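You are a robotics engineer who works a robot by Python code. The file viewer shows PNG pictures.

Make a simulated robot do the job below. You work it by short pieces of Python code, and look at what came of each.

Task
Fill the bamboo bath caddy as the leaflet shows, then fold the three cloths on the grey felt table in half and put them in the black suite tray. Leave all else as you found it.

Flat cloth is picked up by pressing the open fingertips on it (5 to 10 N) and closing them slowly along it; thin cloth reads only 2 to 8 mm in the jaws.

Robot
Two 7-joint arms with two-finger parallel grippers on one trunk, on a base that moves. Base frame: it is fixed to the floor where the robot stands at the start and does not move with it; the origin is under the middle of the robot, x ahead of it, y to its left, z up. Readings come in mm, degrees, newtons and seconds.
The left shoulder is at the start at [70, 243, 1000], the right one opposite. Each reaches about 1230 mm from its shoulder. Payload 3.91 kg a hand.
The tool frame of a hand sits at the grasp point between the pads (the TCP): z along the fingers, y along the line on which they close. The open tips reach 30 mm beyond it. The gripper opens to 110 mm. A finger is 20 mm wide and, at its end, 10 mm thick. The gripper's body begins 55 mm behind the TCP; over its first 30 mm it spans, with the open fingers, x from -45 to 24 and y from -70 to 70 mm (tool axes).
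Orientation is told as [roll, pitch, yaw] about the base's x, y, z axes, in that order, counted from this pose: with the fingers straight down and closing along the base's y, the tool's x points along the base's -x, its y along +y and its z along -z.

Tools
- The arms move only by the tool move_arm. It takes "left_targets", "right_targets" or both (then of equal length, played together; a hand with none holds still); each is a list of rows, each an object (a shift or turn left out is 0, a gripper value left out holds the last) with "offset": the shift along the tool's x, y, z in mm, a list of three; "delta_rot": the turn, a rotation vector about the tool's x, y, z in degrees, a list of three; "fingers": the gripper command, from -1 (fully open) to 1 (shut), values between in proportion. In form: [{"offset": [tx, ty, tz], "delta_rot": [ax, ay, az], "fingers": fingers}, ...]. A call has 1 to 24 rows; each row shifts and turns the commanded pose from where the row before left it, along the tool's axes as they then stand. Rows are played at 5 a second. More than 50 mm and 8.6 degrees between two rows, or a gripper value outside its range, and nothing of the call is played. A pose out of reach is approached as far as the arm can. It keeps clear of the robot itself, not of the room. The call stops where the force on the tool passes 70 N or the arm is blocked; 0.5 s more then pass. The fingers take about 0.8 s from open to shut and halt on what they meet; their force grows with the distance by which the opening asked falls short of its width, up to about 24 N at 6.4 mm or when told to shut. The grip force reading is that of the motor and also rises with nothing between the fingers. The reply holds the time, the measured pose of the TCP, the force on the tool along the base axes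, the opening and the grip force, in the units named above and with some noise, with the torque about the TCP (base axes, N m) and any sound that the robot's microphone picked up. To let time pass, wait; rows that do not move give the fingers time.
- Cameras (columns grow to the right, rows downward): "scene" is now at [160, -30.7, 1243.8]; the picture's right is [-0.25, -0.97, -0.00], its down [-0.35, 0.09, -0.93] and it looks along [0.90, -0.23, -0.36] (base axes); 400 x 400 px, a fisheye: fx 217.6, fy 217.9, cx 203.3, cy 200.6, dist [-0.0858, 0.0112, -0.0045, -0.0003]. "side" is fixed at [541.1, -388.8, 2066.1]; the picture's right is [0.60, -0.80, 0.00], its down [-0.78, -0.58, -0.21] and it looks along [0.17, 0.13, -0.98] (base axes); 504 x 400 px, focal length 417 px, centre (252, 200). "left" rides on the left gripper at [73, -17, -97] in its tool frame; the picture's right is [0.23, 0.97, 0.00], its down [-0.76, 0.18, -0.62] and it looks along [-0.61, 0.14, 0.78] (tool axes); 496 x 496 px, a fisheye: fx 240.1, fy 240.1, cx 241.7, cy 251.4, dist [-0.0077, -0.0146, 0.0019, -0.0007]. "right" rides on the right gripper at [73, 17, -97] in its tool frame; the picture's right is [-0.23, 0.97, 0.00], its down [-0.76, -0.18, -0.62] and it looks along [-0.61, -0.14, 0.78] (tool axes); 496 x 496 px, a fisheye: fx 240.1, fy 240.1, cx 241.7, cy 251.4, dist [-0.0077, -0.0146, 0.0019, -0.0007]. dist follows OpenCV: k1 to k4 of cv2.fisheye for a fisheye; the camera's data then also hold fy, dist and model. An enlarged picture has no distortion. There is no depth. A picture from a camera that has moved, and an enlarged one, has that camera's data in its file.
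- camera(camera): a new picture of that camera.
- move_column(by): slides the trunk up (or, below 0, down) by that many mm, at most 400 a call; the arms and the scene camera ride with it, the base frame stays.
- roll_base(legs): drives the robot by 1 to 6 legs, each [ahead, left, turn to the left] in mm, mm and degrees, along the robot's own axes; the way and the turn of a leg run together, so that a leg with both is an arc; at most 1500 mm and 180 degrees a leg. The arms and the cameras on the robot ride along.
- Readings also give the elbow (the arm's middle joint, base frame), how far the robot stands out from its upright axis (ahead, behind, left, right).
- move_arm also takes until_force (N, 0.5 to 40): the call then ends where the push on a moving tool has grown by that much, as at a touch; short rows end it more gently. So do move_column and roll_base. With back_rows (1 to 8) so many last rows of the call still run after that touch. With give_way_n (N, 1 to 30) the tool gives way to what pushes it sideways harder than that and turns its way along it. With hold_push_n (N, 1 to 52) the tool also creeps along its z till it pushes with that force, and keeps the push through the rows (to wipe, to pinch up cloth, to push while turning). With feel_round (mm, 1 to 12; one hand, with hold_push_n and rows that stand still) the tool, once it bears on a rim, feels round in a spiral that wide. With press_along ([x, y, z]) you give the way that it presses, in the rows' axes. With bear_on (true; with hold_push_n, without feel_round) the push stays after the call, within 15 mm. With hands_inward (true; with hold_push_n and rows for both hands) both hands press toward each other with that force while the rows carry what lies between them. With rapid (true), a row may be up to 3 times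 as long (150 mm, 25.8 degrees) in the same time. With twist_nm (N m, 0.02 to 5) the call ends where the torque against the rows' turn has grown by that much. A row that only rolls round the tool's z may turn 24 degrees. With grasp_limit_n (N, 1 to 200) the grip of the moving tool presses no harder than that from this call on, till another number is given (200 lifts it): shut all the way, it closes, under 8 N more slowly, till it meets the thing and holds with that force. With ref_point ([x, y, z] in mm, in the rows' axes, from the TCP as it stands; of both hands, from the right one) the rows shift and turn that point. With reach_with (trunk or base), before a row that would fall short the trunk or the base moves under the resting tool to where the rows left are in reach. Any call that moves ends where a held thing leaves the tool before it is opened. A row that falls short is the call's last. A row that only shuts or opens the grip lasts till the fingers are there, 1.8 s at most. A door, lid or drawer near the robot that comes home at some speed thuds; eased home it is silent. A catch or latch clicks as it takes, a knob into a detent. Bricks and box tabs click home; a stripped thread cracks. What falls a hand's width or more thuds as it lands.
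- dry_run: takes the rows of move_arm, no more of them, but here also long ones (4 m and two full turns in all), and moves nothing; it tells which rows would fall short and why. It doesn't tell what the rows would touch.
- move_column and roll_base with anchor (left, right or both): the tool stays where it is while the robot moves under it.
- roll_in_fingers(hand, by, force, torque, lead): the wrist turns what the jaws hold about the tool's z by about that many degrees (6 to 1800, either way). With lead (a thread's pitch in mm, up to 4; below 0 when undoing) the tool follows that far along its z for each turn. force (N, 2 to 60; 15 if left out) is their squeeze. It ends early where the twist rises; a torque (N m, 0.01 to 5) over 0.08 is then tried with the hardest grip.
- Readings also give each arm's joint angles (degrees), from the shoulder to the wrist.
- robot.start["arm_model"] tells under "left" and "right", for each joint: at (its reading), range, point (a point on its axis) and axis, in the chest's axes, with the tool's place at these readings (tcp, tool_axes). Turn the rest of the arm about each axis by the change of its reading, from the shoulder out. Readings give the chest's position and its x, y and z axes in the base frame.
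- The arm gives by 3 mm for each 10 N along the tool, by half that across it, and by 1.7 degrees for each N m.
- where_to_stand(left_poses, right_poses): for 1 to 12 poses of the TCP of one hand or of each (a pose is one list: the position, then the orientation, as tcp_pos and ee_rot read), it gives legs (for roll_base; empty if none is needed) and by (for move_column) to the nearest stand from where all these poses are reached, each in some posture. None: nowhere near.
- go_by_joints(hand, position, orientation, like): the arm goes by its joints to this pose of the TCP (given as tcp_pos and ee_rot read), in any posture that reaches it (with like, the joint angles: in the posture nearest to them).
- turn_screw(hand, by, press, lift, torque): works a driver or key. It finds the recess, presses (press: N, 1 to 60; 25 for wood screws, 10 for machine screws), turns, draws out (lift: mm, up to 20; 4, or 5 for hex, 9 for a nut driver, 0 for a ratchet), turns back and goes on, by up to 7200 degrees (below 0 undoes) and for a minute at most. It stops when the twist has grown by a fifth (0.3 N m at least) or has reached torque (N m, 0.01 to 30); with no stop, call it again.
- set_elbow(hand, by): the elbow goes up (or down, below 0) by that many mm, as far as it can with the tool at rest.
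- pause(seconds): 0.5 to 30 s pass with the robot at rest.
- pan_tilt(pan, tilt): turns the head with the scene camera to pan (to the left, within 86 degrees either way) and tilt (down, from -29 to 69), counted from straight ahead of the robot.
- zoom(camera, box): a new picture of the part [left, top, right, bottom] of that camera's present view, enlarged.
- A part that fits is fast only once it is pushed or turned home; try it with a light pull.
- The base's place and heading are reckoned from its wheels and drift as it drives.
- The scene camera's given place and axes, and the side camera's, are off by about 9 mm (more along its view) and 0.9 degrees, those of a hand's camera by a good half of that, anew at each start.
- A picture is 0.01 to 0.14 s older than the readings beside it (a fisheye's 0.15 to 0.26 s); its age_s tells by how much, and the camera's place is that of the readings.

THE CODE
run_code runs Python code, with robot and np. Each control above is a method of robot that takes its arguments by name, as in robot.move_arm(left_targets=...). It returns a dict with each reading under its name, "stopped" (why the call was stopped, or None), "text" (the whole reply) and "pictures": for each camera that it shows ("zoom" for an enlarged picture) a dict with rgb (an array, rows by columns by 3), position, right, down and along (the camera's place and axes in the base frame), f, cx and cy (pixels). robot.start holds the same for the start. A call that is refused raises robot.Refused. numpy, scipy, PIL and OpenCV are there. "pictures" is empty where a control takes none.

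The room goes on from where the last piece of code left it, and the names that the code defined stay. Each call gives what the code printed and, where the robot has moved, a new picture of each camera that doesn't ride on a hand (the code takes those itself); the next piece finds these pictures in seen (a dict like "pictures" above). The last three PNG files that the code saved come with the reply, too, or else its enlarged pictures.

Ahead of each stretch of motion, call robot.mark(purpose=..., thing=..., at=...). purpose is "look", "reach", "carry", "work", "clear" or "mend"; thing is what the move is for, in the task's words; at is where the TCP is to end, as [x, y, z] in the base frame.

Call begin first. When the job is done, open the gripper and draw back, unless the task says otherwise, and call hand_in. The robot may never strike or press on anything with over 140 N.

Request:
begin()

```text
The code runs in /workdir/runs/start0.
time_s: 0.0
left_tcp_pos: [724.8, -32.2, 948.0]
left_ee_rot: [0.2, 0.1, 0.0]
left_ft_force: [0.0, 0.0, 0.0]
left_moment: [0.0, 0.0, 0.0]
left_width: 110.1
left_grasp_force: 0.2
left_joint angles: [97.9, 25.7, -84.3, 101.5, 98.6, -97.4, 76.7]
left_elbow: [568.0, 444.0, 1073.0]
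right_tcp_pos: [445.9, -680.5, 961.4]
right_ee_rot: [0.1, 0.1, -0.2]
right_ft_force: [0.0, 0.0, 0.0]
right_moment: [0.0, 0.0, 0.0]
right_width: 110.1
right_grasp_force: 0.1
right_joint angles: [32.1, 123.3, -36.3, 119.3, 114.7, -77.0, 7.6]
right_elbow: [-52.0, -707.0, 1252.0]
trunk travel left (down, up): [-445.0, 495.0]
robot x, y, heading: [-0.9, -2.5, 0.1]
stands out: [780.0, 270.0, 520.0, 800.0]
chest position: [6.8, -3.6, 999.5]
chest axes: [[1.0, 0.0002, -0.0068], [-0.0002, 1.0, 0.0036], [0.0068, -0.0036, 1.0]]
head pan, tilt: [-14.5, 20.9]
at 0 s; pictures: scene, side
```

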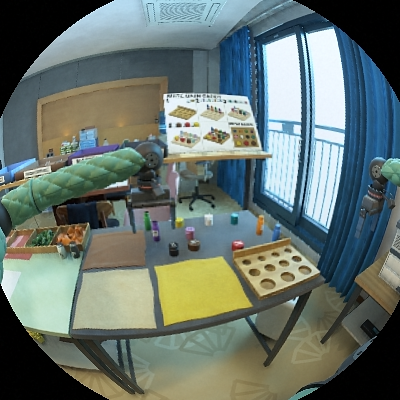

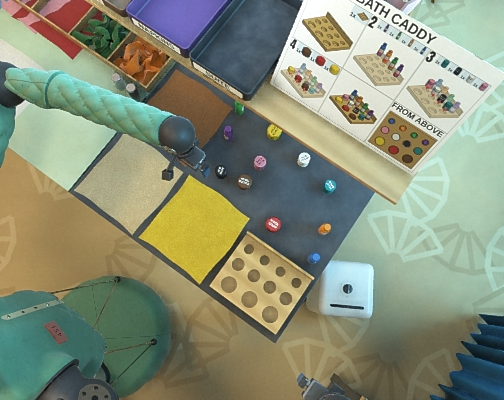

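```python
from PIL import Image
import json
print(robot.start.keys())
for k,v in robot.start['pictures'].items():
    print(k,{a:b for a,b in v.items() if a!='rgb'})
print(robot.start['arm_model'])
def sv(p,n,s=1):
    im=Image.fromarray(p['rgb'])
    if s!=1: im=im.resize((int(im.width*s),int(im.height*s)),Image.LANCZOS)
    im.save(n)
r=robot.zoom(camera='side',box=[270,0,504,185]); p=r['pictures']['zoom']; print(p['rgb'].shape); sv(p,'a.png',2)
r=robot.zoom(camera='scene',box=[155,75,275,170]); p=r['pictures']['zoom']; print(p['rgb'].shape); sv(p,'b.png',2)
r=robot.zoom(camera='side',box=[195,90,355,280]); p=r['pictures']['zoom']; print(p['rgb'].shape); sv(p,'c.png',2)
```

```text
dict_keys(['stopped', 'text', 'time_s', 'left_tcp_pos', 'left_ee_rot', 'left_ft_force', 'left_moment', 'left_width', 'left_grasp_force', 'left_joint angles', 'left_elbow', 'right_tcp_pos', 'right_ee_rot', 'right_ft_force', 'right_moment', 'right_width', 'right_grasp_force', 'right_joint angles', 'right_elbow', 'trunk travel left (down, up)', 'robot x, y, heading', 'stands out', 'chest position', 'chest axes', 'head pan, tilt', 'pictures', 'arm_model'])
scene {'position': array([ 160. ,  -30.7, 1243.8]), 'right': array([-0.2504, -0.9681, -0.0018]), 'down': array([-0.3523,  0.0928, -0.9313]), 'along': array([ 0.9018, -0.2325, -0.3643]), 'f': 217.6, 'cx': 203.3, 'cy': 200.6, 'fy': 217.9, 'dist': array([-0.0858,  0.0112, -0.0045, -0.0003]), 'model': 'fisheye', 'age_s': 0.215}
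right {'position': array([ 373.6, -663.3, 1059. ]), 'right': array([0.2301, 0.9732, 0.0023]), 'down': array([ 0.7622, -0.1817,  0.6213]), 'along': array([ 0.605 , -0.1412, -0.7836]), 'f': 240.1, 'cx': 241.7, 'cy': 251.4, 'fy': 240.1, 'dist': array([-0.0077, -0.0146,  0.0019, -0.0007]), 'model': 'fisheye', 'age_s': 0.237}
left {'position': array([ 651.8,  -48.5, 1044.7]), 'right': array([-0.2276,  0.9738,  0.004 ]), 'down': array([0.7632, 0.1757, 0.6219]), 'along': array([ 0.6049,  0.1447, -0.7831]), 'f': 240.1, 'cx': 241.7, 'cy': 251.4, 'fy': 240.1, 'dist': array([-0.0077, -0.0146,  0.0019, -0.0007]), 'model': 'fisheye', 'age_s': 0.171}
side {'position': array([ 541.1, -388.8, 2066.1]), 'right': array([ 0.5969, -0.8023,  0.    ]), 'down': array([-0.7841, -0.5833, -0.2121]), 'along': array([ 0.1702,  0.1266, -0.9772]), 'f': 416.9, 'cx': 252.0, 'cy': 200.0, 'age_s': 0.057}
{'left': {'at': [97.88, 25.7, -84.26, 101.48, 98.57, -97.4, 76.69], 'range': [[-66.0, 170.0], [-23.0, 147.0], [-147.0, 147.0], [2.0, 144.0], [-164.0, 164.0], [-115.0, 115.0], [-172.0, 172.0]], 'point': [[63.2, 159.5, 0.6], [63.2, 246.1, 0.3], [207.9, 316.6, 21.0], [560.8, 447.6, 75.6], [632.5, 302.8, 103.1], [709.5, -24.6, 149.1], [710.2, -24.9, 94.1]], 'axis': [[0.0, -1.0, 0.0036], [-0.1438, 0.0036, 0.9896], [-0.8917, -0.4341, -0.128], [0.186, -0.0936, -0.9781], [-0.2269, 0.9644, -0.1355], [-0.973, -0.2305, -0.0107], [-0.0119, 0.0041, 0.9999]], 'slides': [False, False, False, False, False, False, False], 'tcp': [711.8, -25.4, -40.9], 'tool_axes': [[-0.9999, -0.0002, -0.0119], [-0.0001, 1.0, -0.0041], [0.0119, -0.0041, -0.9999]]}, 'right': {'at': [32.07, 123.31, -36.29, 119.3, 114.75, -76.97, 7.6], 'range': [[-66.0, 170.0], [-23.0, 147.0], [-147.0, 147.0], [2.0, 144.0], [-164.0, 164.0], [-115.0, 115.0],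 [-172.0, 172.0]], 'point': [[63.2, -152.2, 1.7], [63.2, -238.9, 2.0], [15.4, -374.2, 77.7], [-61.1, -702.0, 254.8], [101.3, -715.0, 236.1], [430.2, -672.6, 163.4], [430.9, -672.9, 108.4]], 'axis': [[0.0, -1.0, 0.0036], [-0.8438, -0.0019, -0.5367], [-0.2947, -0.8341, 0.4664], [0.138, 0.4458, 0.8844], [0.9688, 0.1247, -0.214], [0.1291, -0.9916, 0.0064], [0.0125, -0.0048, -0.9999]], 'slides': [False, False, False, False, False, False, False], 'tcp': [432.6, -673.5, -26.6], 'tool_axes': [[-0.9999, 0.0031, -0.0126], [0.0032, 1.0, -0.0048], [0.0125, -0.0048, -0.9999]]}}
(400, 504, 3)
(400, 400, 3)
(400, 504, 3)
at 0 s; pictures: a.png, b.png, c.png
```

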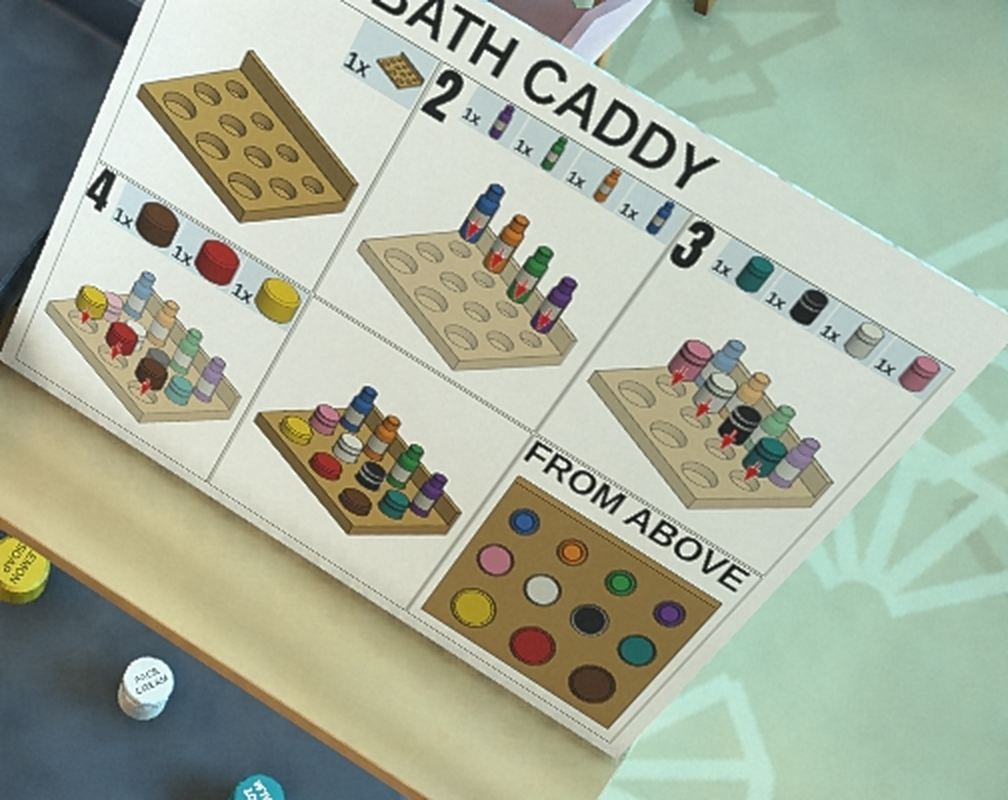

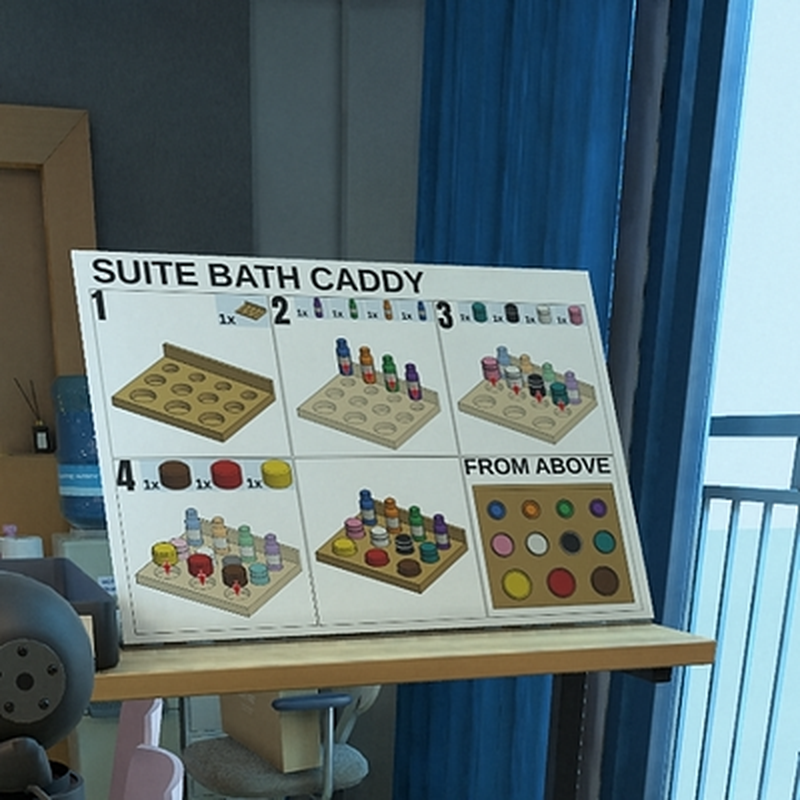

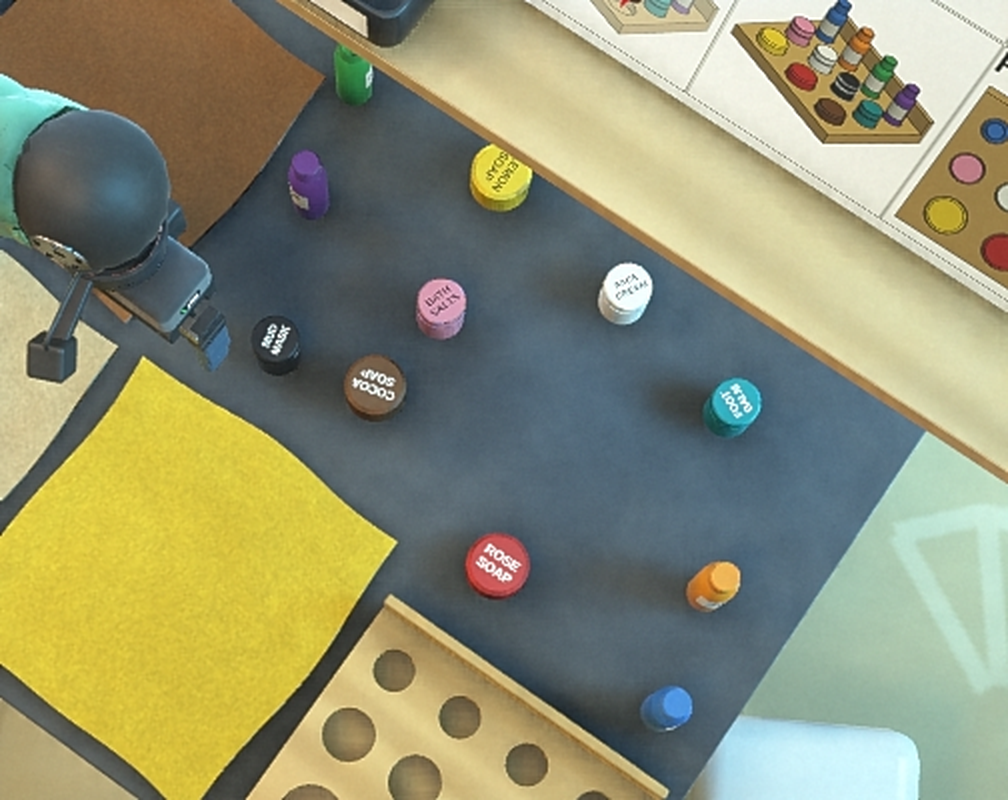

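```python
Z={}
def zoom(cam,box,n=None,s=2):
    r=robot.zoom(camera=cam,box=box); p=r['pictures']['zoom']
    if n: sv(p,n,s)
    return p
Z['tray']=zoom('side',[100,0,310,130],'a.png')
Z['sc1']=zoom('scene',[40,170,340,350],'b.png',3)
Z['sc2']=zoom('scene',[0,110,170,230],'c.png',2.5)
print({a:b for a,b in Z['sc1'].items() if a!='rgb'})
```

```text
{'position': array([ 160. ,  -30.7, 1243.8]), 'right': array([-0.2504, -0.9681, -0.0018]), 'down': array([-0.3523,  0.0928, -0.9313]), 'along': array([ 0.9018, -0.2325, -0.3643]), 'f': 124.0, 'cx': 265.8, 'cy': 133.8, 'age_s': 0.215}
at 0 s; pictures: a.png, b.png, c.png
```

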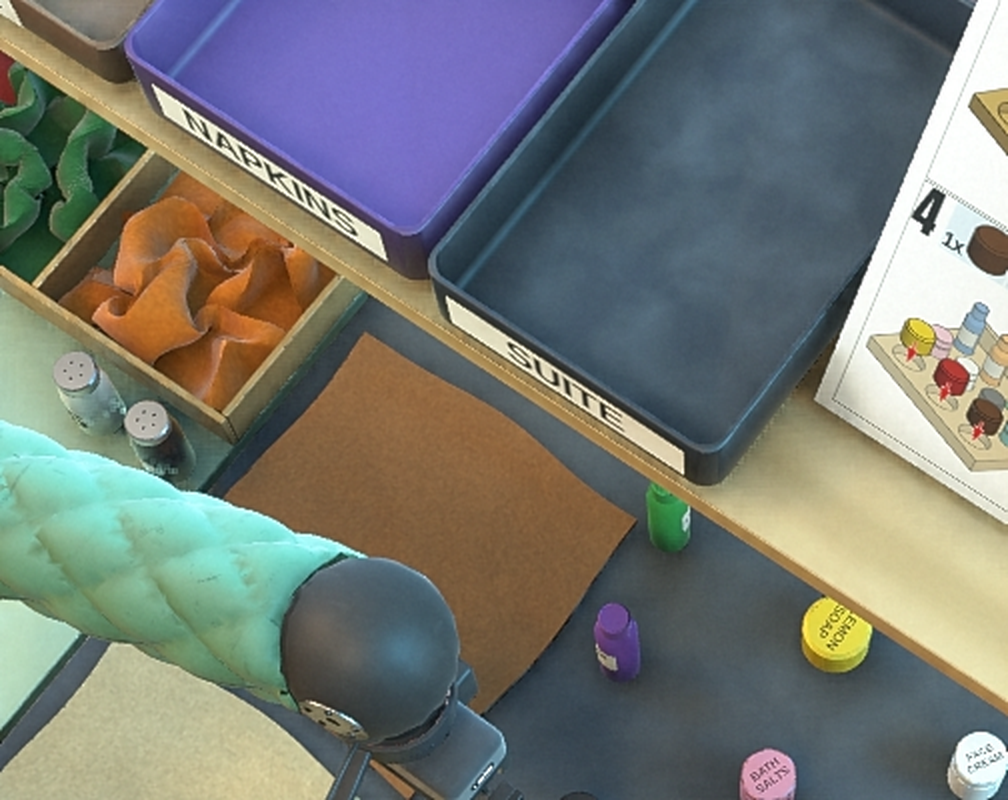

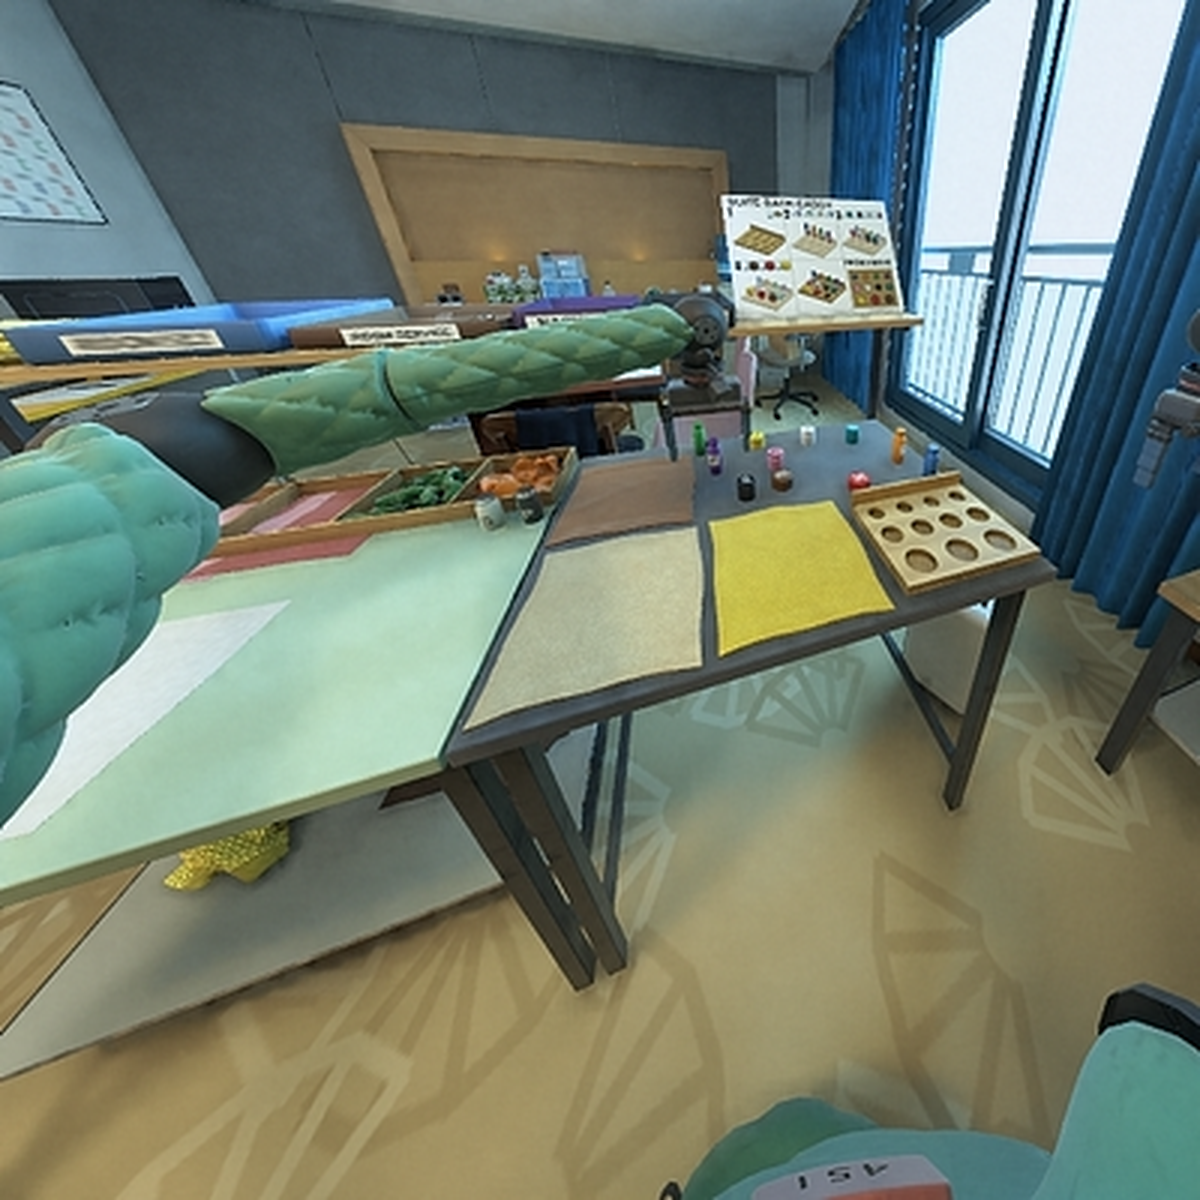

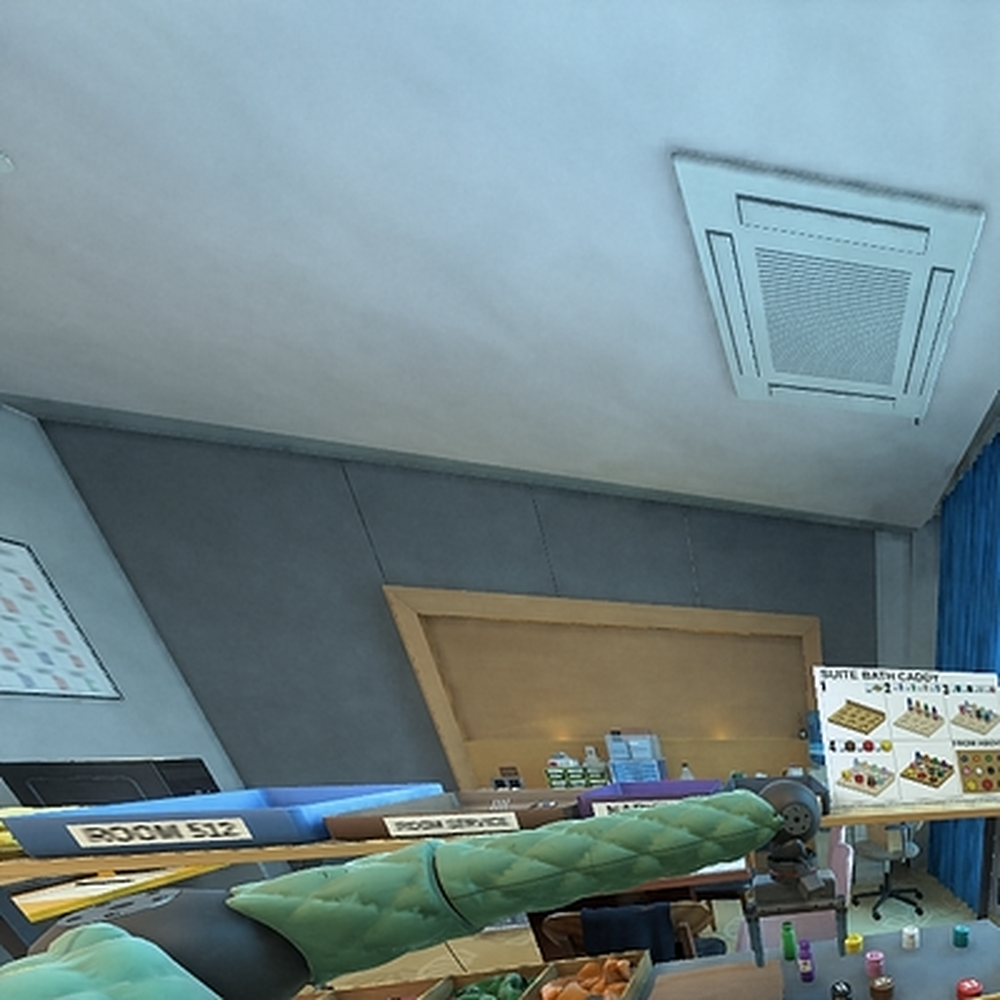

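```python
def cam(c,n=None,s=2):
    p=robot.camera(camera=c)['pictures'][c]
    if n: sv(p,n,s)
    return p
Z['l0']=cam('left','a.png'); Z['r0']=cam('right','b.png'); Z['s0']=cam('side','c.png',2.5)
```

```text
at 0 s; pictures: a.png, b.png, c.png
```

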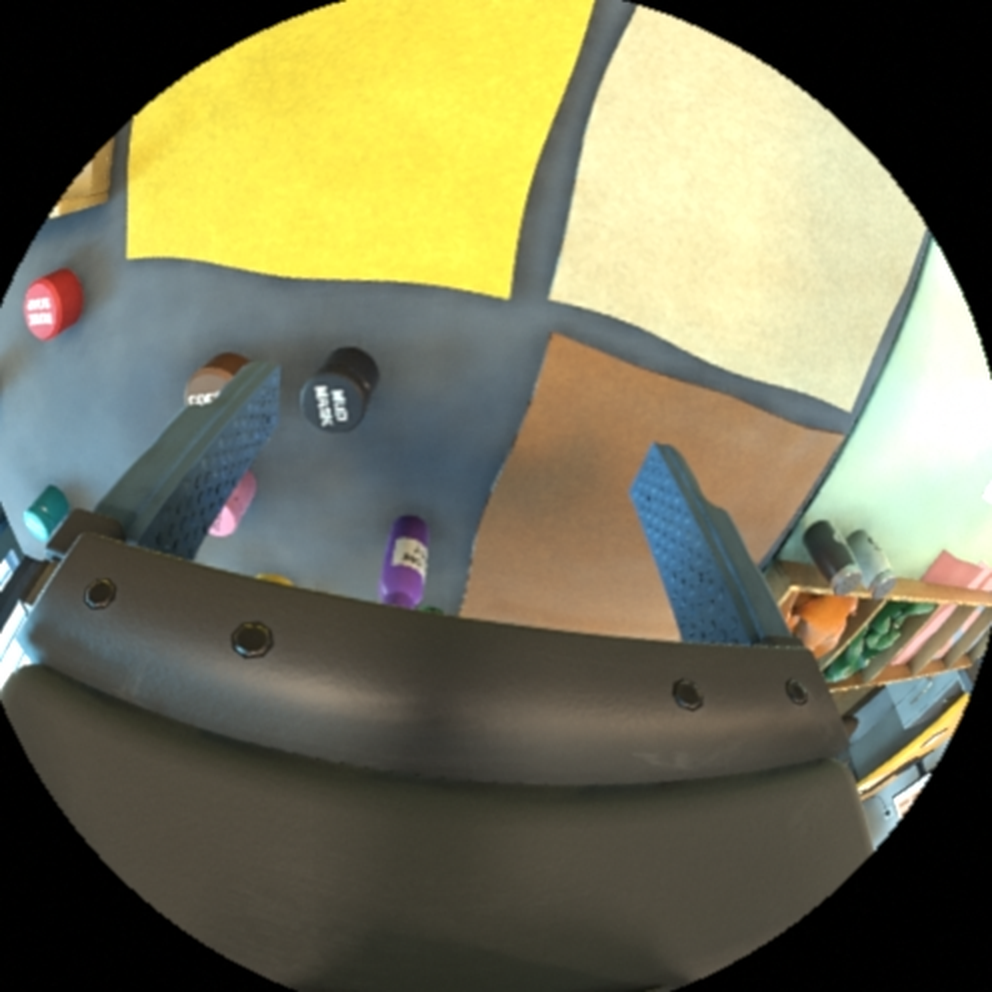

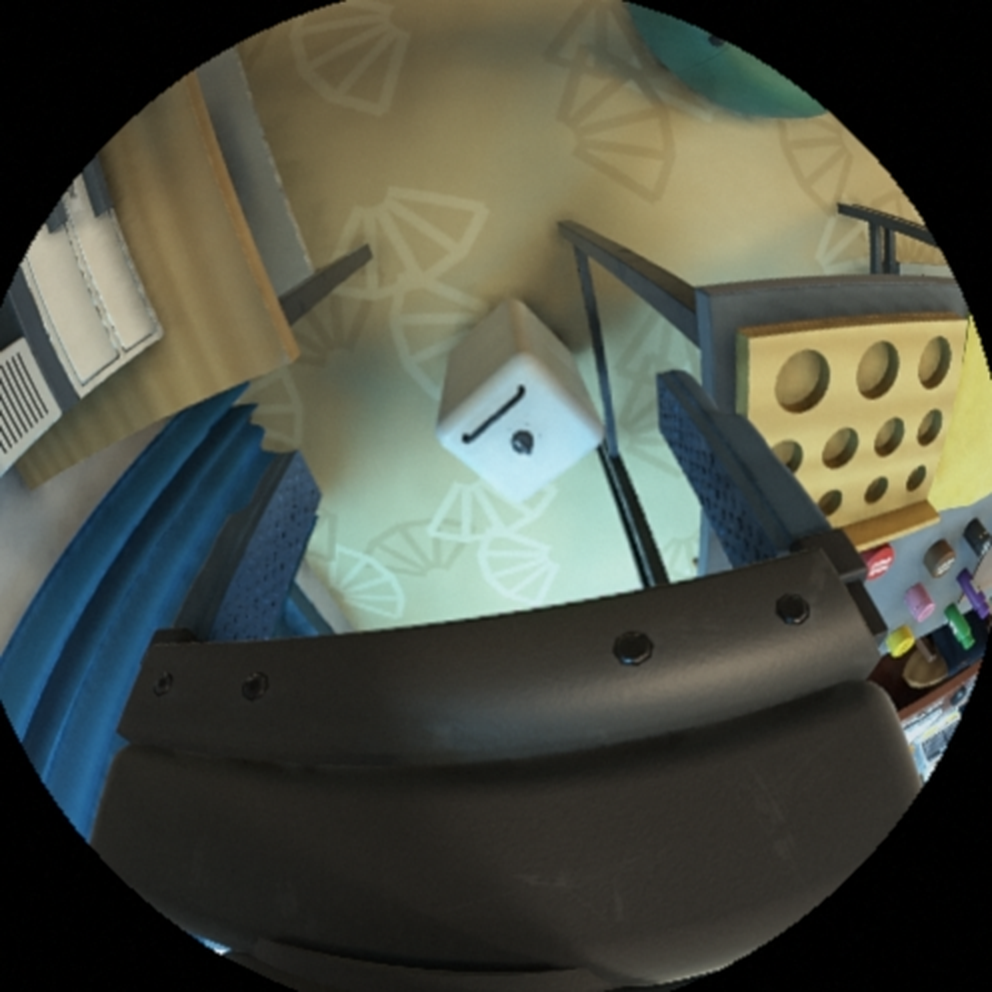

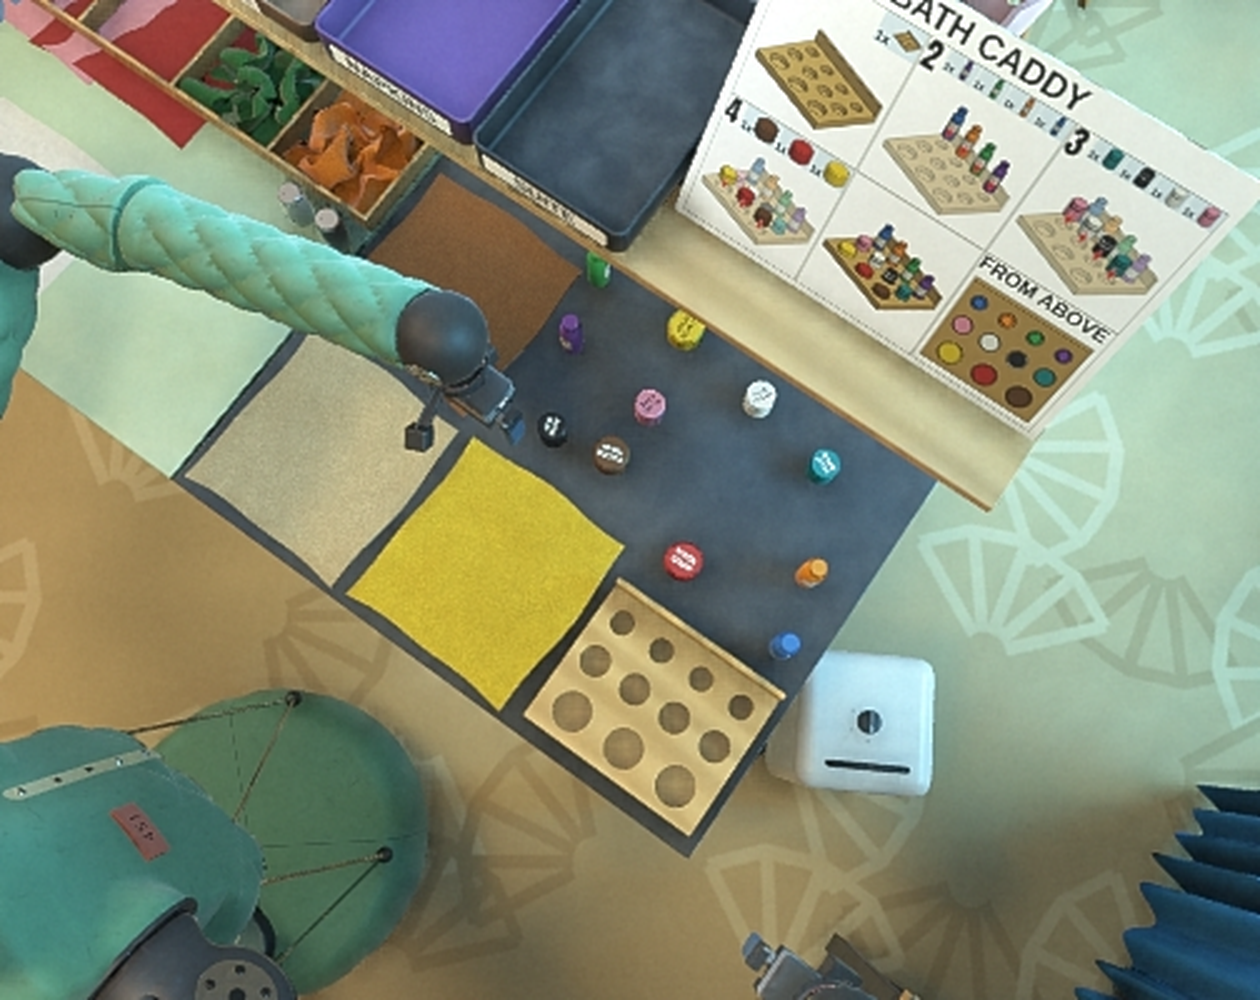

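```python
import cv2
from scipy.spatial.transform import Rotation as Rot
from scipy.optimize import least_squares
def axes(p): return np.array([p['right'],p['down'],p['along']],float)
def ray(p,u,v):
    x=(u-p['cx'])/p['f']; y=(v-p['cy'])/p.get('fy',p['f'])
    if p.get('model')=='fisheye':
        td=np.hypot(x,y); k=p['dist']; t=td
        for _ in range(30):
            f=t*(1+k[0]*t**2+k[1]*t**4+k[2]*t**6+k[3]*t**8)-td
            df=1+3*k[0]*t**2+5*k[1]*t**4+7*k[2]*t**6+9*k[3]*t**8
            t-=f/df
        d=np.array([np.sin(t)*x/max(td,1e-9),np.sin(t)*y/max(td,1e-9),np.cos(t)])
    else: d=np.array([x,y,1.])
    d=d@axes(p); return d/np.linalg.norm(d)
def proj(p,X):
    X=np.asarray(X,float); c=(X-p['position'])@axes(p).T
    if p.get('model')=='fisheye':
        r=np.hypot(c[...,0],c[...,1]); t=np.arctan2(r,c[...,2]); k=p['dist']
        td=t*(1+k[0]*t**2+k[1]*t**4+k[2]*t**6+k[3]*t**8); s=td/np.maximum(r,1e-9)
        return np.stack([p['cx']+p['f']*c[...,0]*s,p['cy']+p.get('fy',p['f'])*c[...,1]*s],-1)
    return np.stack([p['cx']+p['f']*c[...,0]/c[...,2],p['cy']+p.get('fy',p['f'])*c[...,1]/c[...,2]],-1)
def onz(p,u,v,z):
    d=ray(p,u,v); return p['position']+d*(z-p['position'][2])/d[2]
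def tri(obs):
    A=np.zeros((3,3));b=np.zeros(3)
    for p,u,v in obs:
        d=ray(p,u,v);M=np.eye(3)-np.outer(d,d);A+=M;b+=M@p['position']
    X=np.linalg.solve(A,b)
    return X,[round(float(np.linalg.norm(np.cross(X-p['position'],ray(p,u,v)))),1) for p,u,v in obs]
def up(u,v,s): return ((u+.5)/s-.5,(v+.5)/s-.5)
np.set_printoptions(precision=1,suppress=True,linewidth=160)
pts={'yelFL':[(Z['s0'],*up(473,437,2.5)),(Z['l0'],*up(510,298,2)),(Z['sc1'],*up(709,522,3))],
'yelFR':[(Z['s0'],*up(625,546,2.5)),(Z['l0'],*up(127,258,2)),(Z['sc1'],*up(834,501,3))],
'yelNL':[(Z['s0'],*up(347,595,2.5)),(Z['sc1'],*up(719,657,3))],
'yelNR':[(Z['s0'],*up(502,711,2.5)),(Z['sc1'],*up(895,608,3))],
'cadNR':[(Z['s0'],*up(690,834,2.5)),(Z['r0'],*up(749,336,2)),(Z['sc1'],*up(1039,548,3))],
'holeNR':[(Z['s0'],*up(675,786,2.5)),(Z['r0'],*up(802,380,2)),(Z['sc1'],*up(1001,540,3))],
'holeNM':[(Z['s0'],*up(623,748,2.5)),(Z['r0'],*up(878,370,2)),(Z['sc1'],*up(961,549,3))],
'holeNL':[(Z['s0'],*up(572,711,2.5)),(Z['r0'],*up(934,362,2)),(Z['sc1'],*up(920,559,3))],
'tabNR':[(Z['s0'],*up(688,857,2.5)),(Z['r0'],*up(708,293,2)),(Z['sc1'],*up(1058,570,3))],
'mud':[(Z['s0'],*up(552,426,2.5)),(Z['l0'],*up(331,403,2))],
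'beiFL':[(Z['l0'],*up(851,412,2)),(Z['sc1'],*up(548,553,3))],
'beiFR':[(Z['l0'],*up(550,299,2)),(Z['sc1'],*up(697,527,3))],
}
for k,o in pts.items(): print(k,*tri(o))
```

```text
yelFL [706.1 -18.  814.8] [2.6, 4.7, 6.9]
yelFR [ 710.6 -247.7  808.4] [6.3, 5.1, 6.8]
yelNL [462.9 -18.3 816.4] [3.9, 3.9]
yelNR [ 470.1 -249.4  811.9] [8.1, 8.1]
cadNR [ 492.9 -516.1  810.6] [7.8, 14.7, 20.5]
holeNR [ 526.1 -471.2  809.6] [8.2, 12.4, 17.9]
holeNM [ 524.7 -395.5  810.1] [8.3, 12.0, 17.9]
holeNL [ 522.2 -321.5  810.4] [7.8, 12.2, 17.6]
tabNR [ 469.1 -533.3  787.2] [7.5, 13.9, 18.9]
mud [771.1 -97.3 834.9] [2.6, 2.6]
beiFL [703.6 234.4 804.6] [5.7, 5.7]
beiFR [700.9   3.  813.1] [6.2, 6.2]
at 0 s; pictures: none, as the robot has not moved
```

```python
Z['s_cad']=zoom('side',[185,222,335,342],'a.png')
Z['sc_cad']=zoom('scene',[228,220,328,320],'b.png',2.5)
Z['r_cad']=zoom('right',[340,130,496,330],'c.png',2)
for k in ['s_cad','sc_cad','r_cad']: print(k,{a:b for a,b in Z[k].items() if a!='rgb'},Z[k]['rgb'].shape)
```

```text
s_cad {'position': array([ 541.1, -388.8, 2066.1]), 'right': array([ 0.6, -0.8,  0. ]), 'down': array([-0.8, -0.6, -0.2]), 'along': array([ 0.2,  0.1, -1. ]), 'f': 1389.7, 'cx': 225.3, 'cy': -73.3, 'age_s': 0.057} (400, 504, 3)
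sc_cad {'position': array([ 160. ,  -30.7, 1243.8]), 'right': array([-0.3, -1. , -0. ]), 'down': array([-0.4,  0.1, -0.9]), 'along': array([ 0.9, -0.2, -0.4]), 'f': 577.1, 'cx': -66.2, 'cy': -48.9, 'age_s': 0.215} (400, 400, 3)
r_cad {'position': array([ 373.6, -663.3, 1059. ]), 'right': array([0.2, 1. , 0. ]), 'down': array([ 0.8, -0.2,  0.6]), 'along': array([ 0.6, -0.1, -0.8]), 'f': 115.7, 'cx': 247.8, 'cy': 247.8, 'age_s': 0.237} (496, 496, 3)
at 0 s; pictures: a.png, b.png, c.png
```

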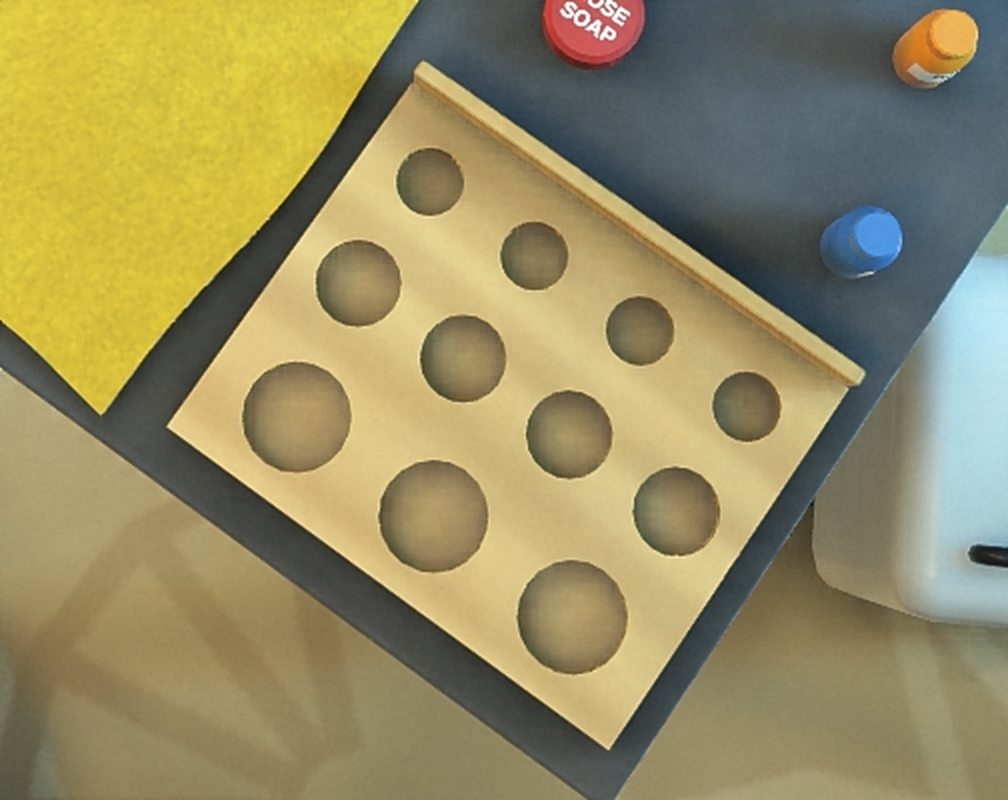

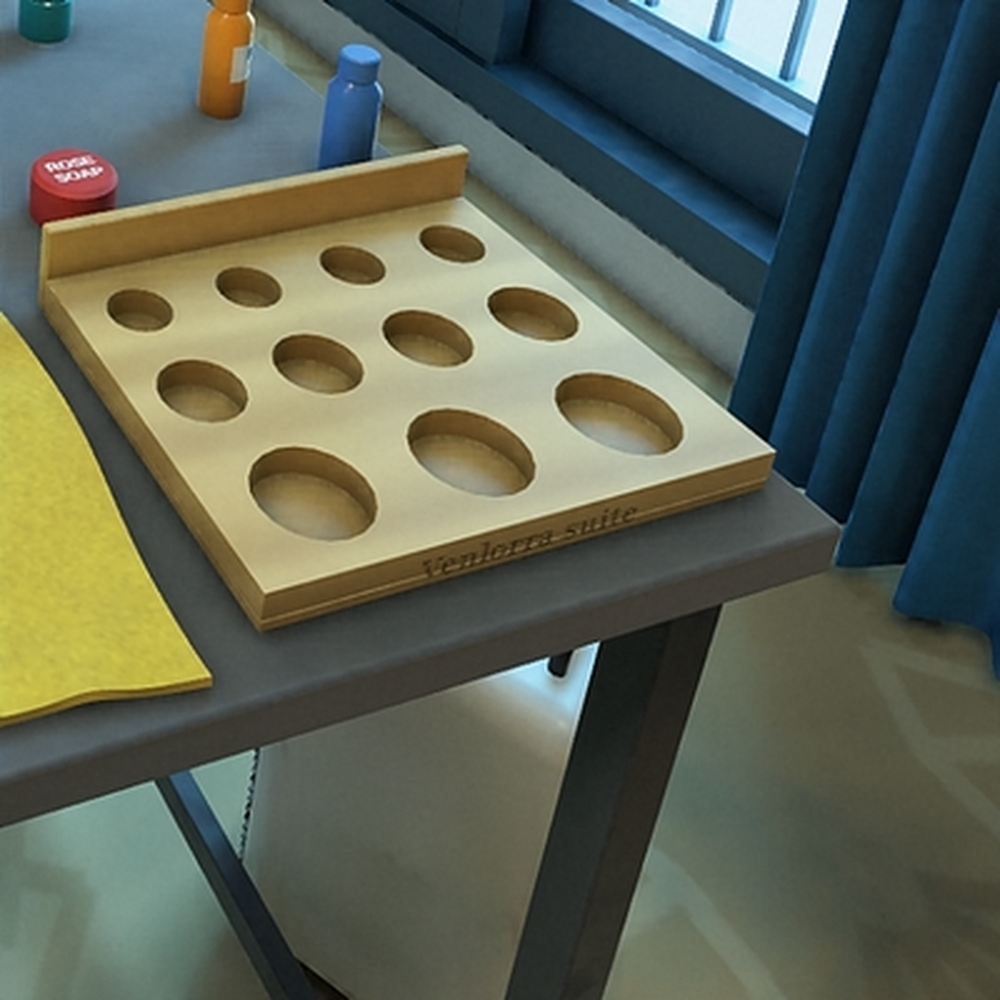

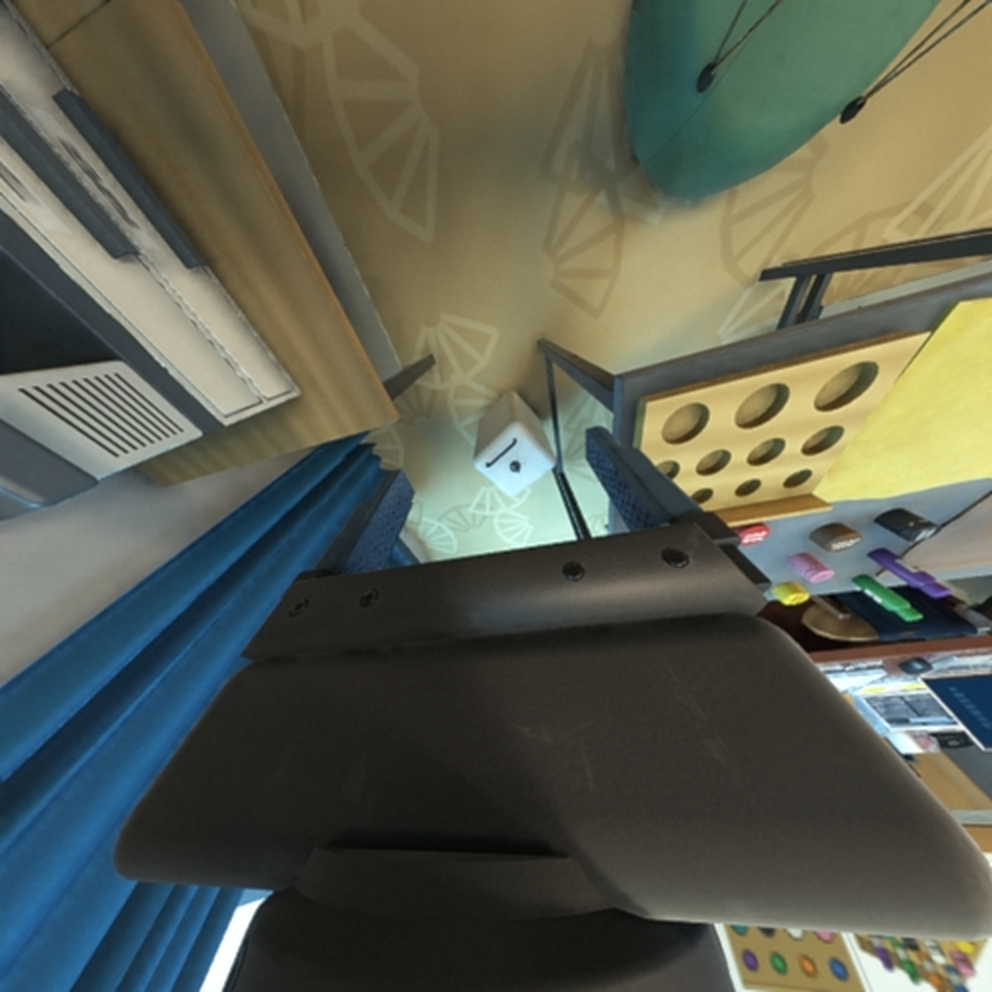

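```python
Z['sc_A']=zoom('scene',[138,200,208,270],'a.png',2.5)
Z['sc_B']=zoom('scene',[198,195,288,270],'b.png',2.5)
Z['s_A']=zoom('side',[205,92,331,192],'c.png',2)
Z['s_B']=zoom('side',[235,170,361,270])
```

```text
at 0 s; pictures: a.png, b.png, c.png
```

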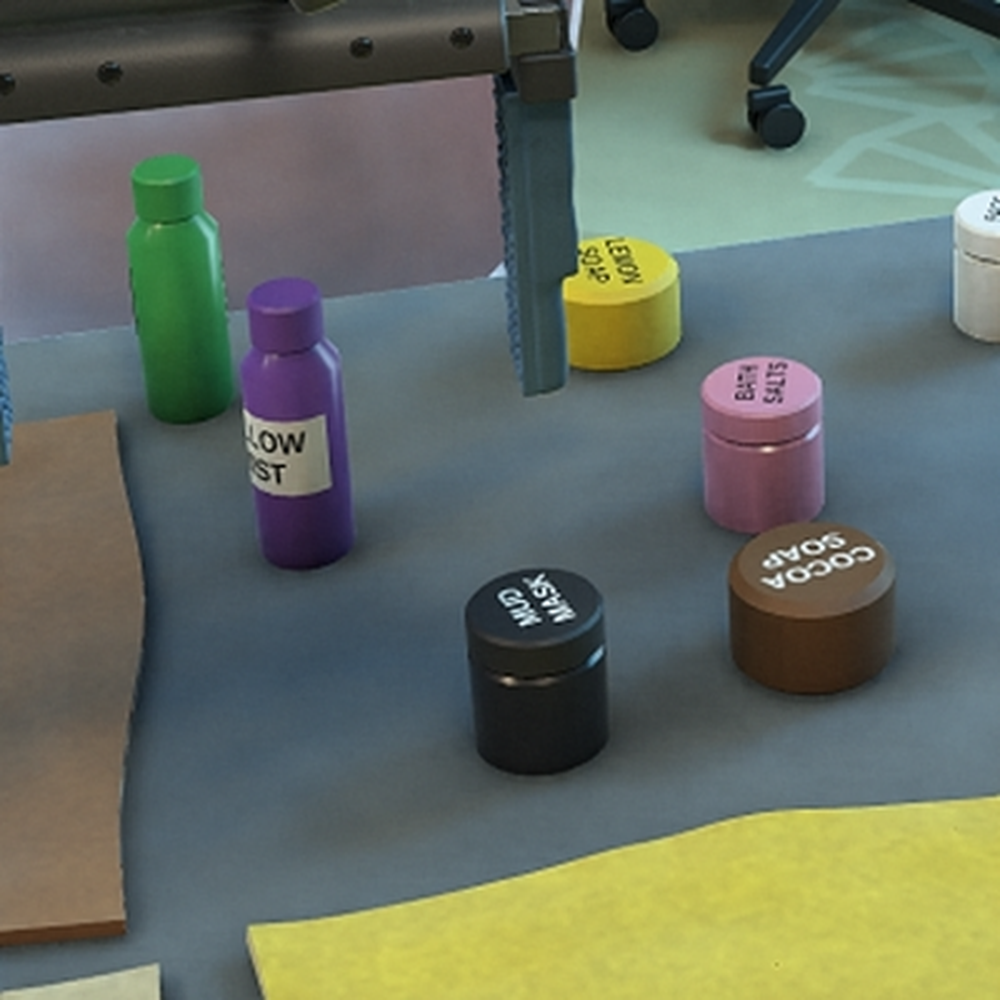

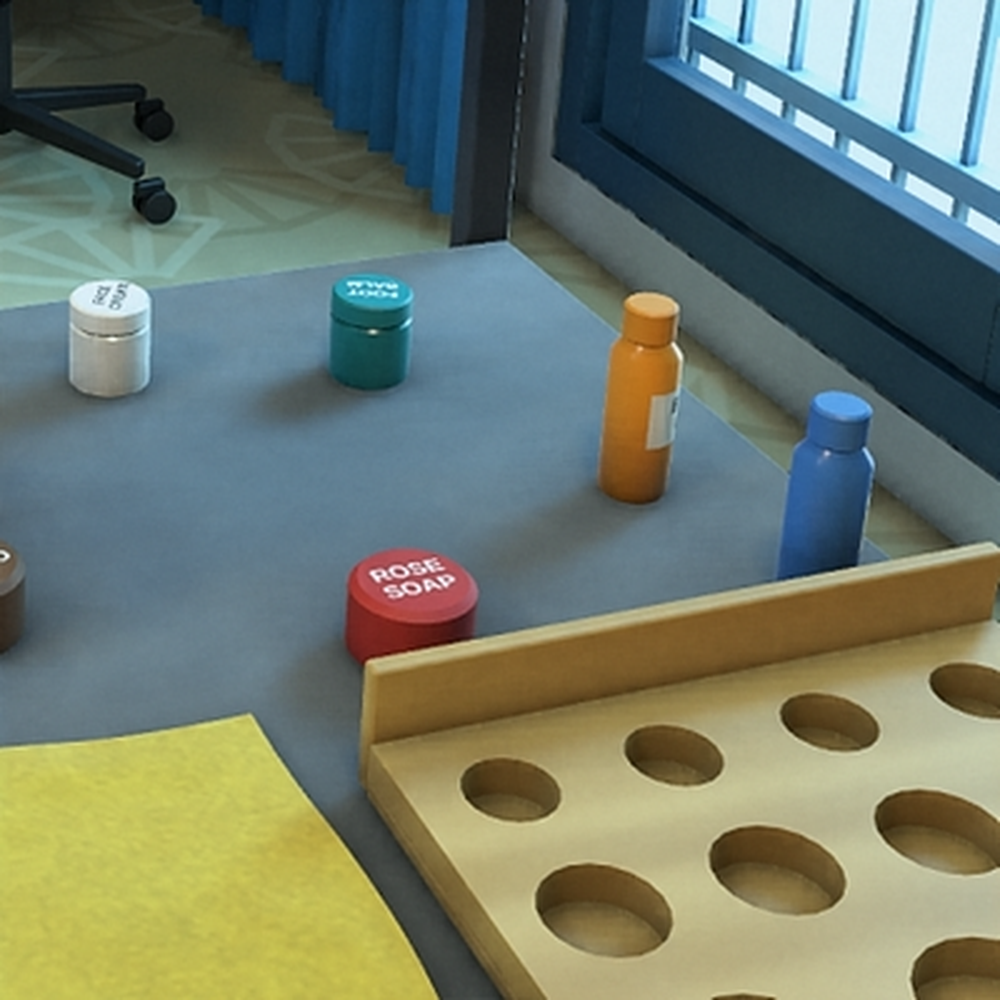

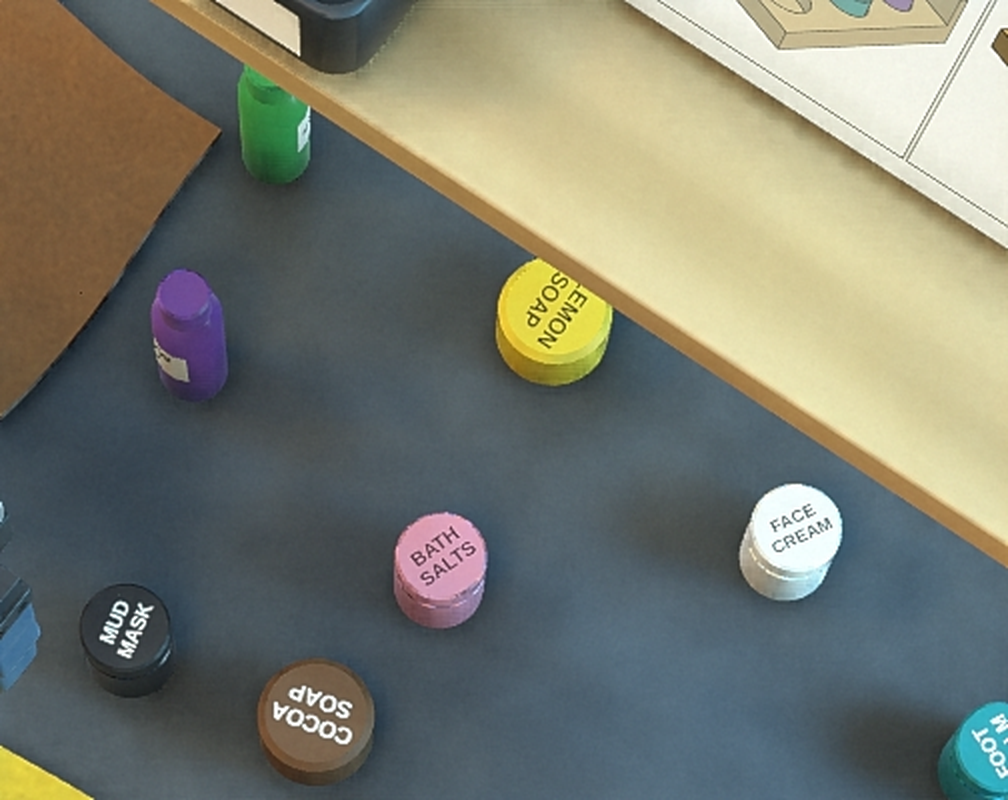

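```python
sv(Z['s_B'],'a.png',2)
Z['l_A']=zoom('left',[90,110,310,330],'b.png',2)
Z['sc_C']=zoom('scene',[68,225,198,345],'c.png',2.5)
```

```text
at 0 s; pictures: a.png, b.png, c.png
```

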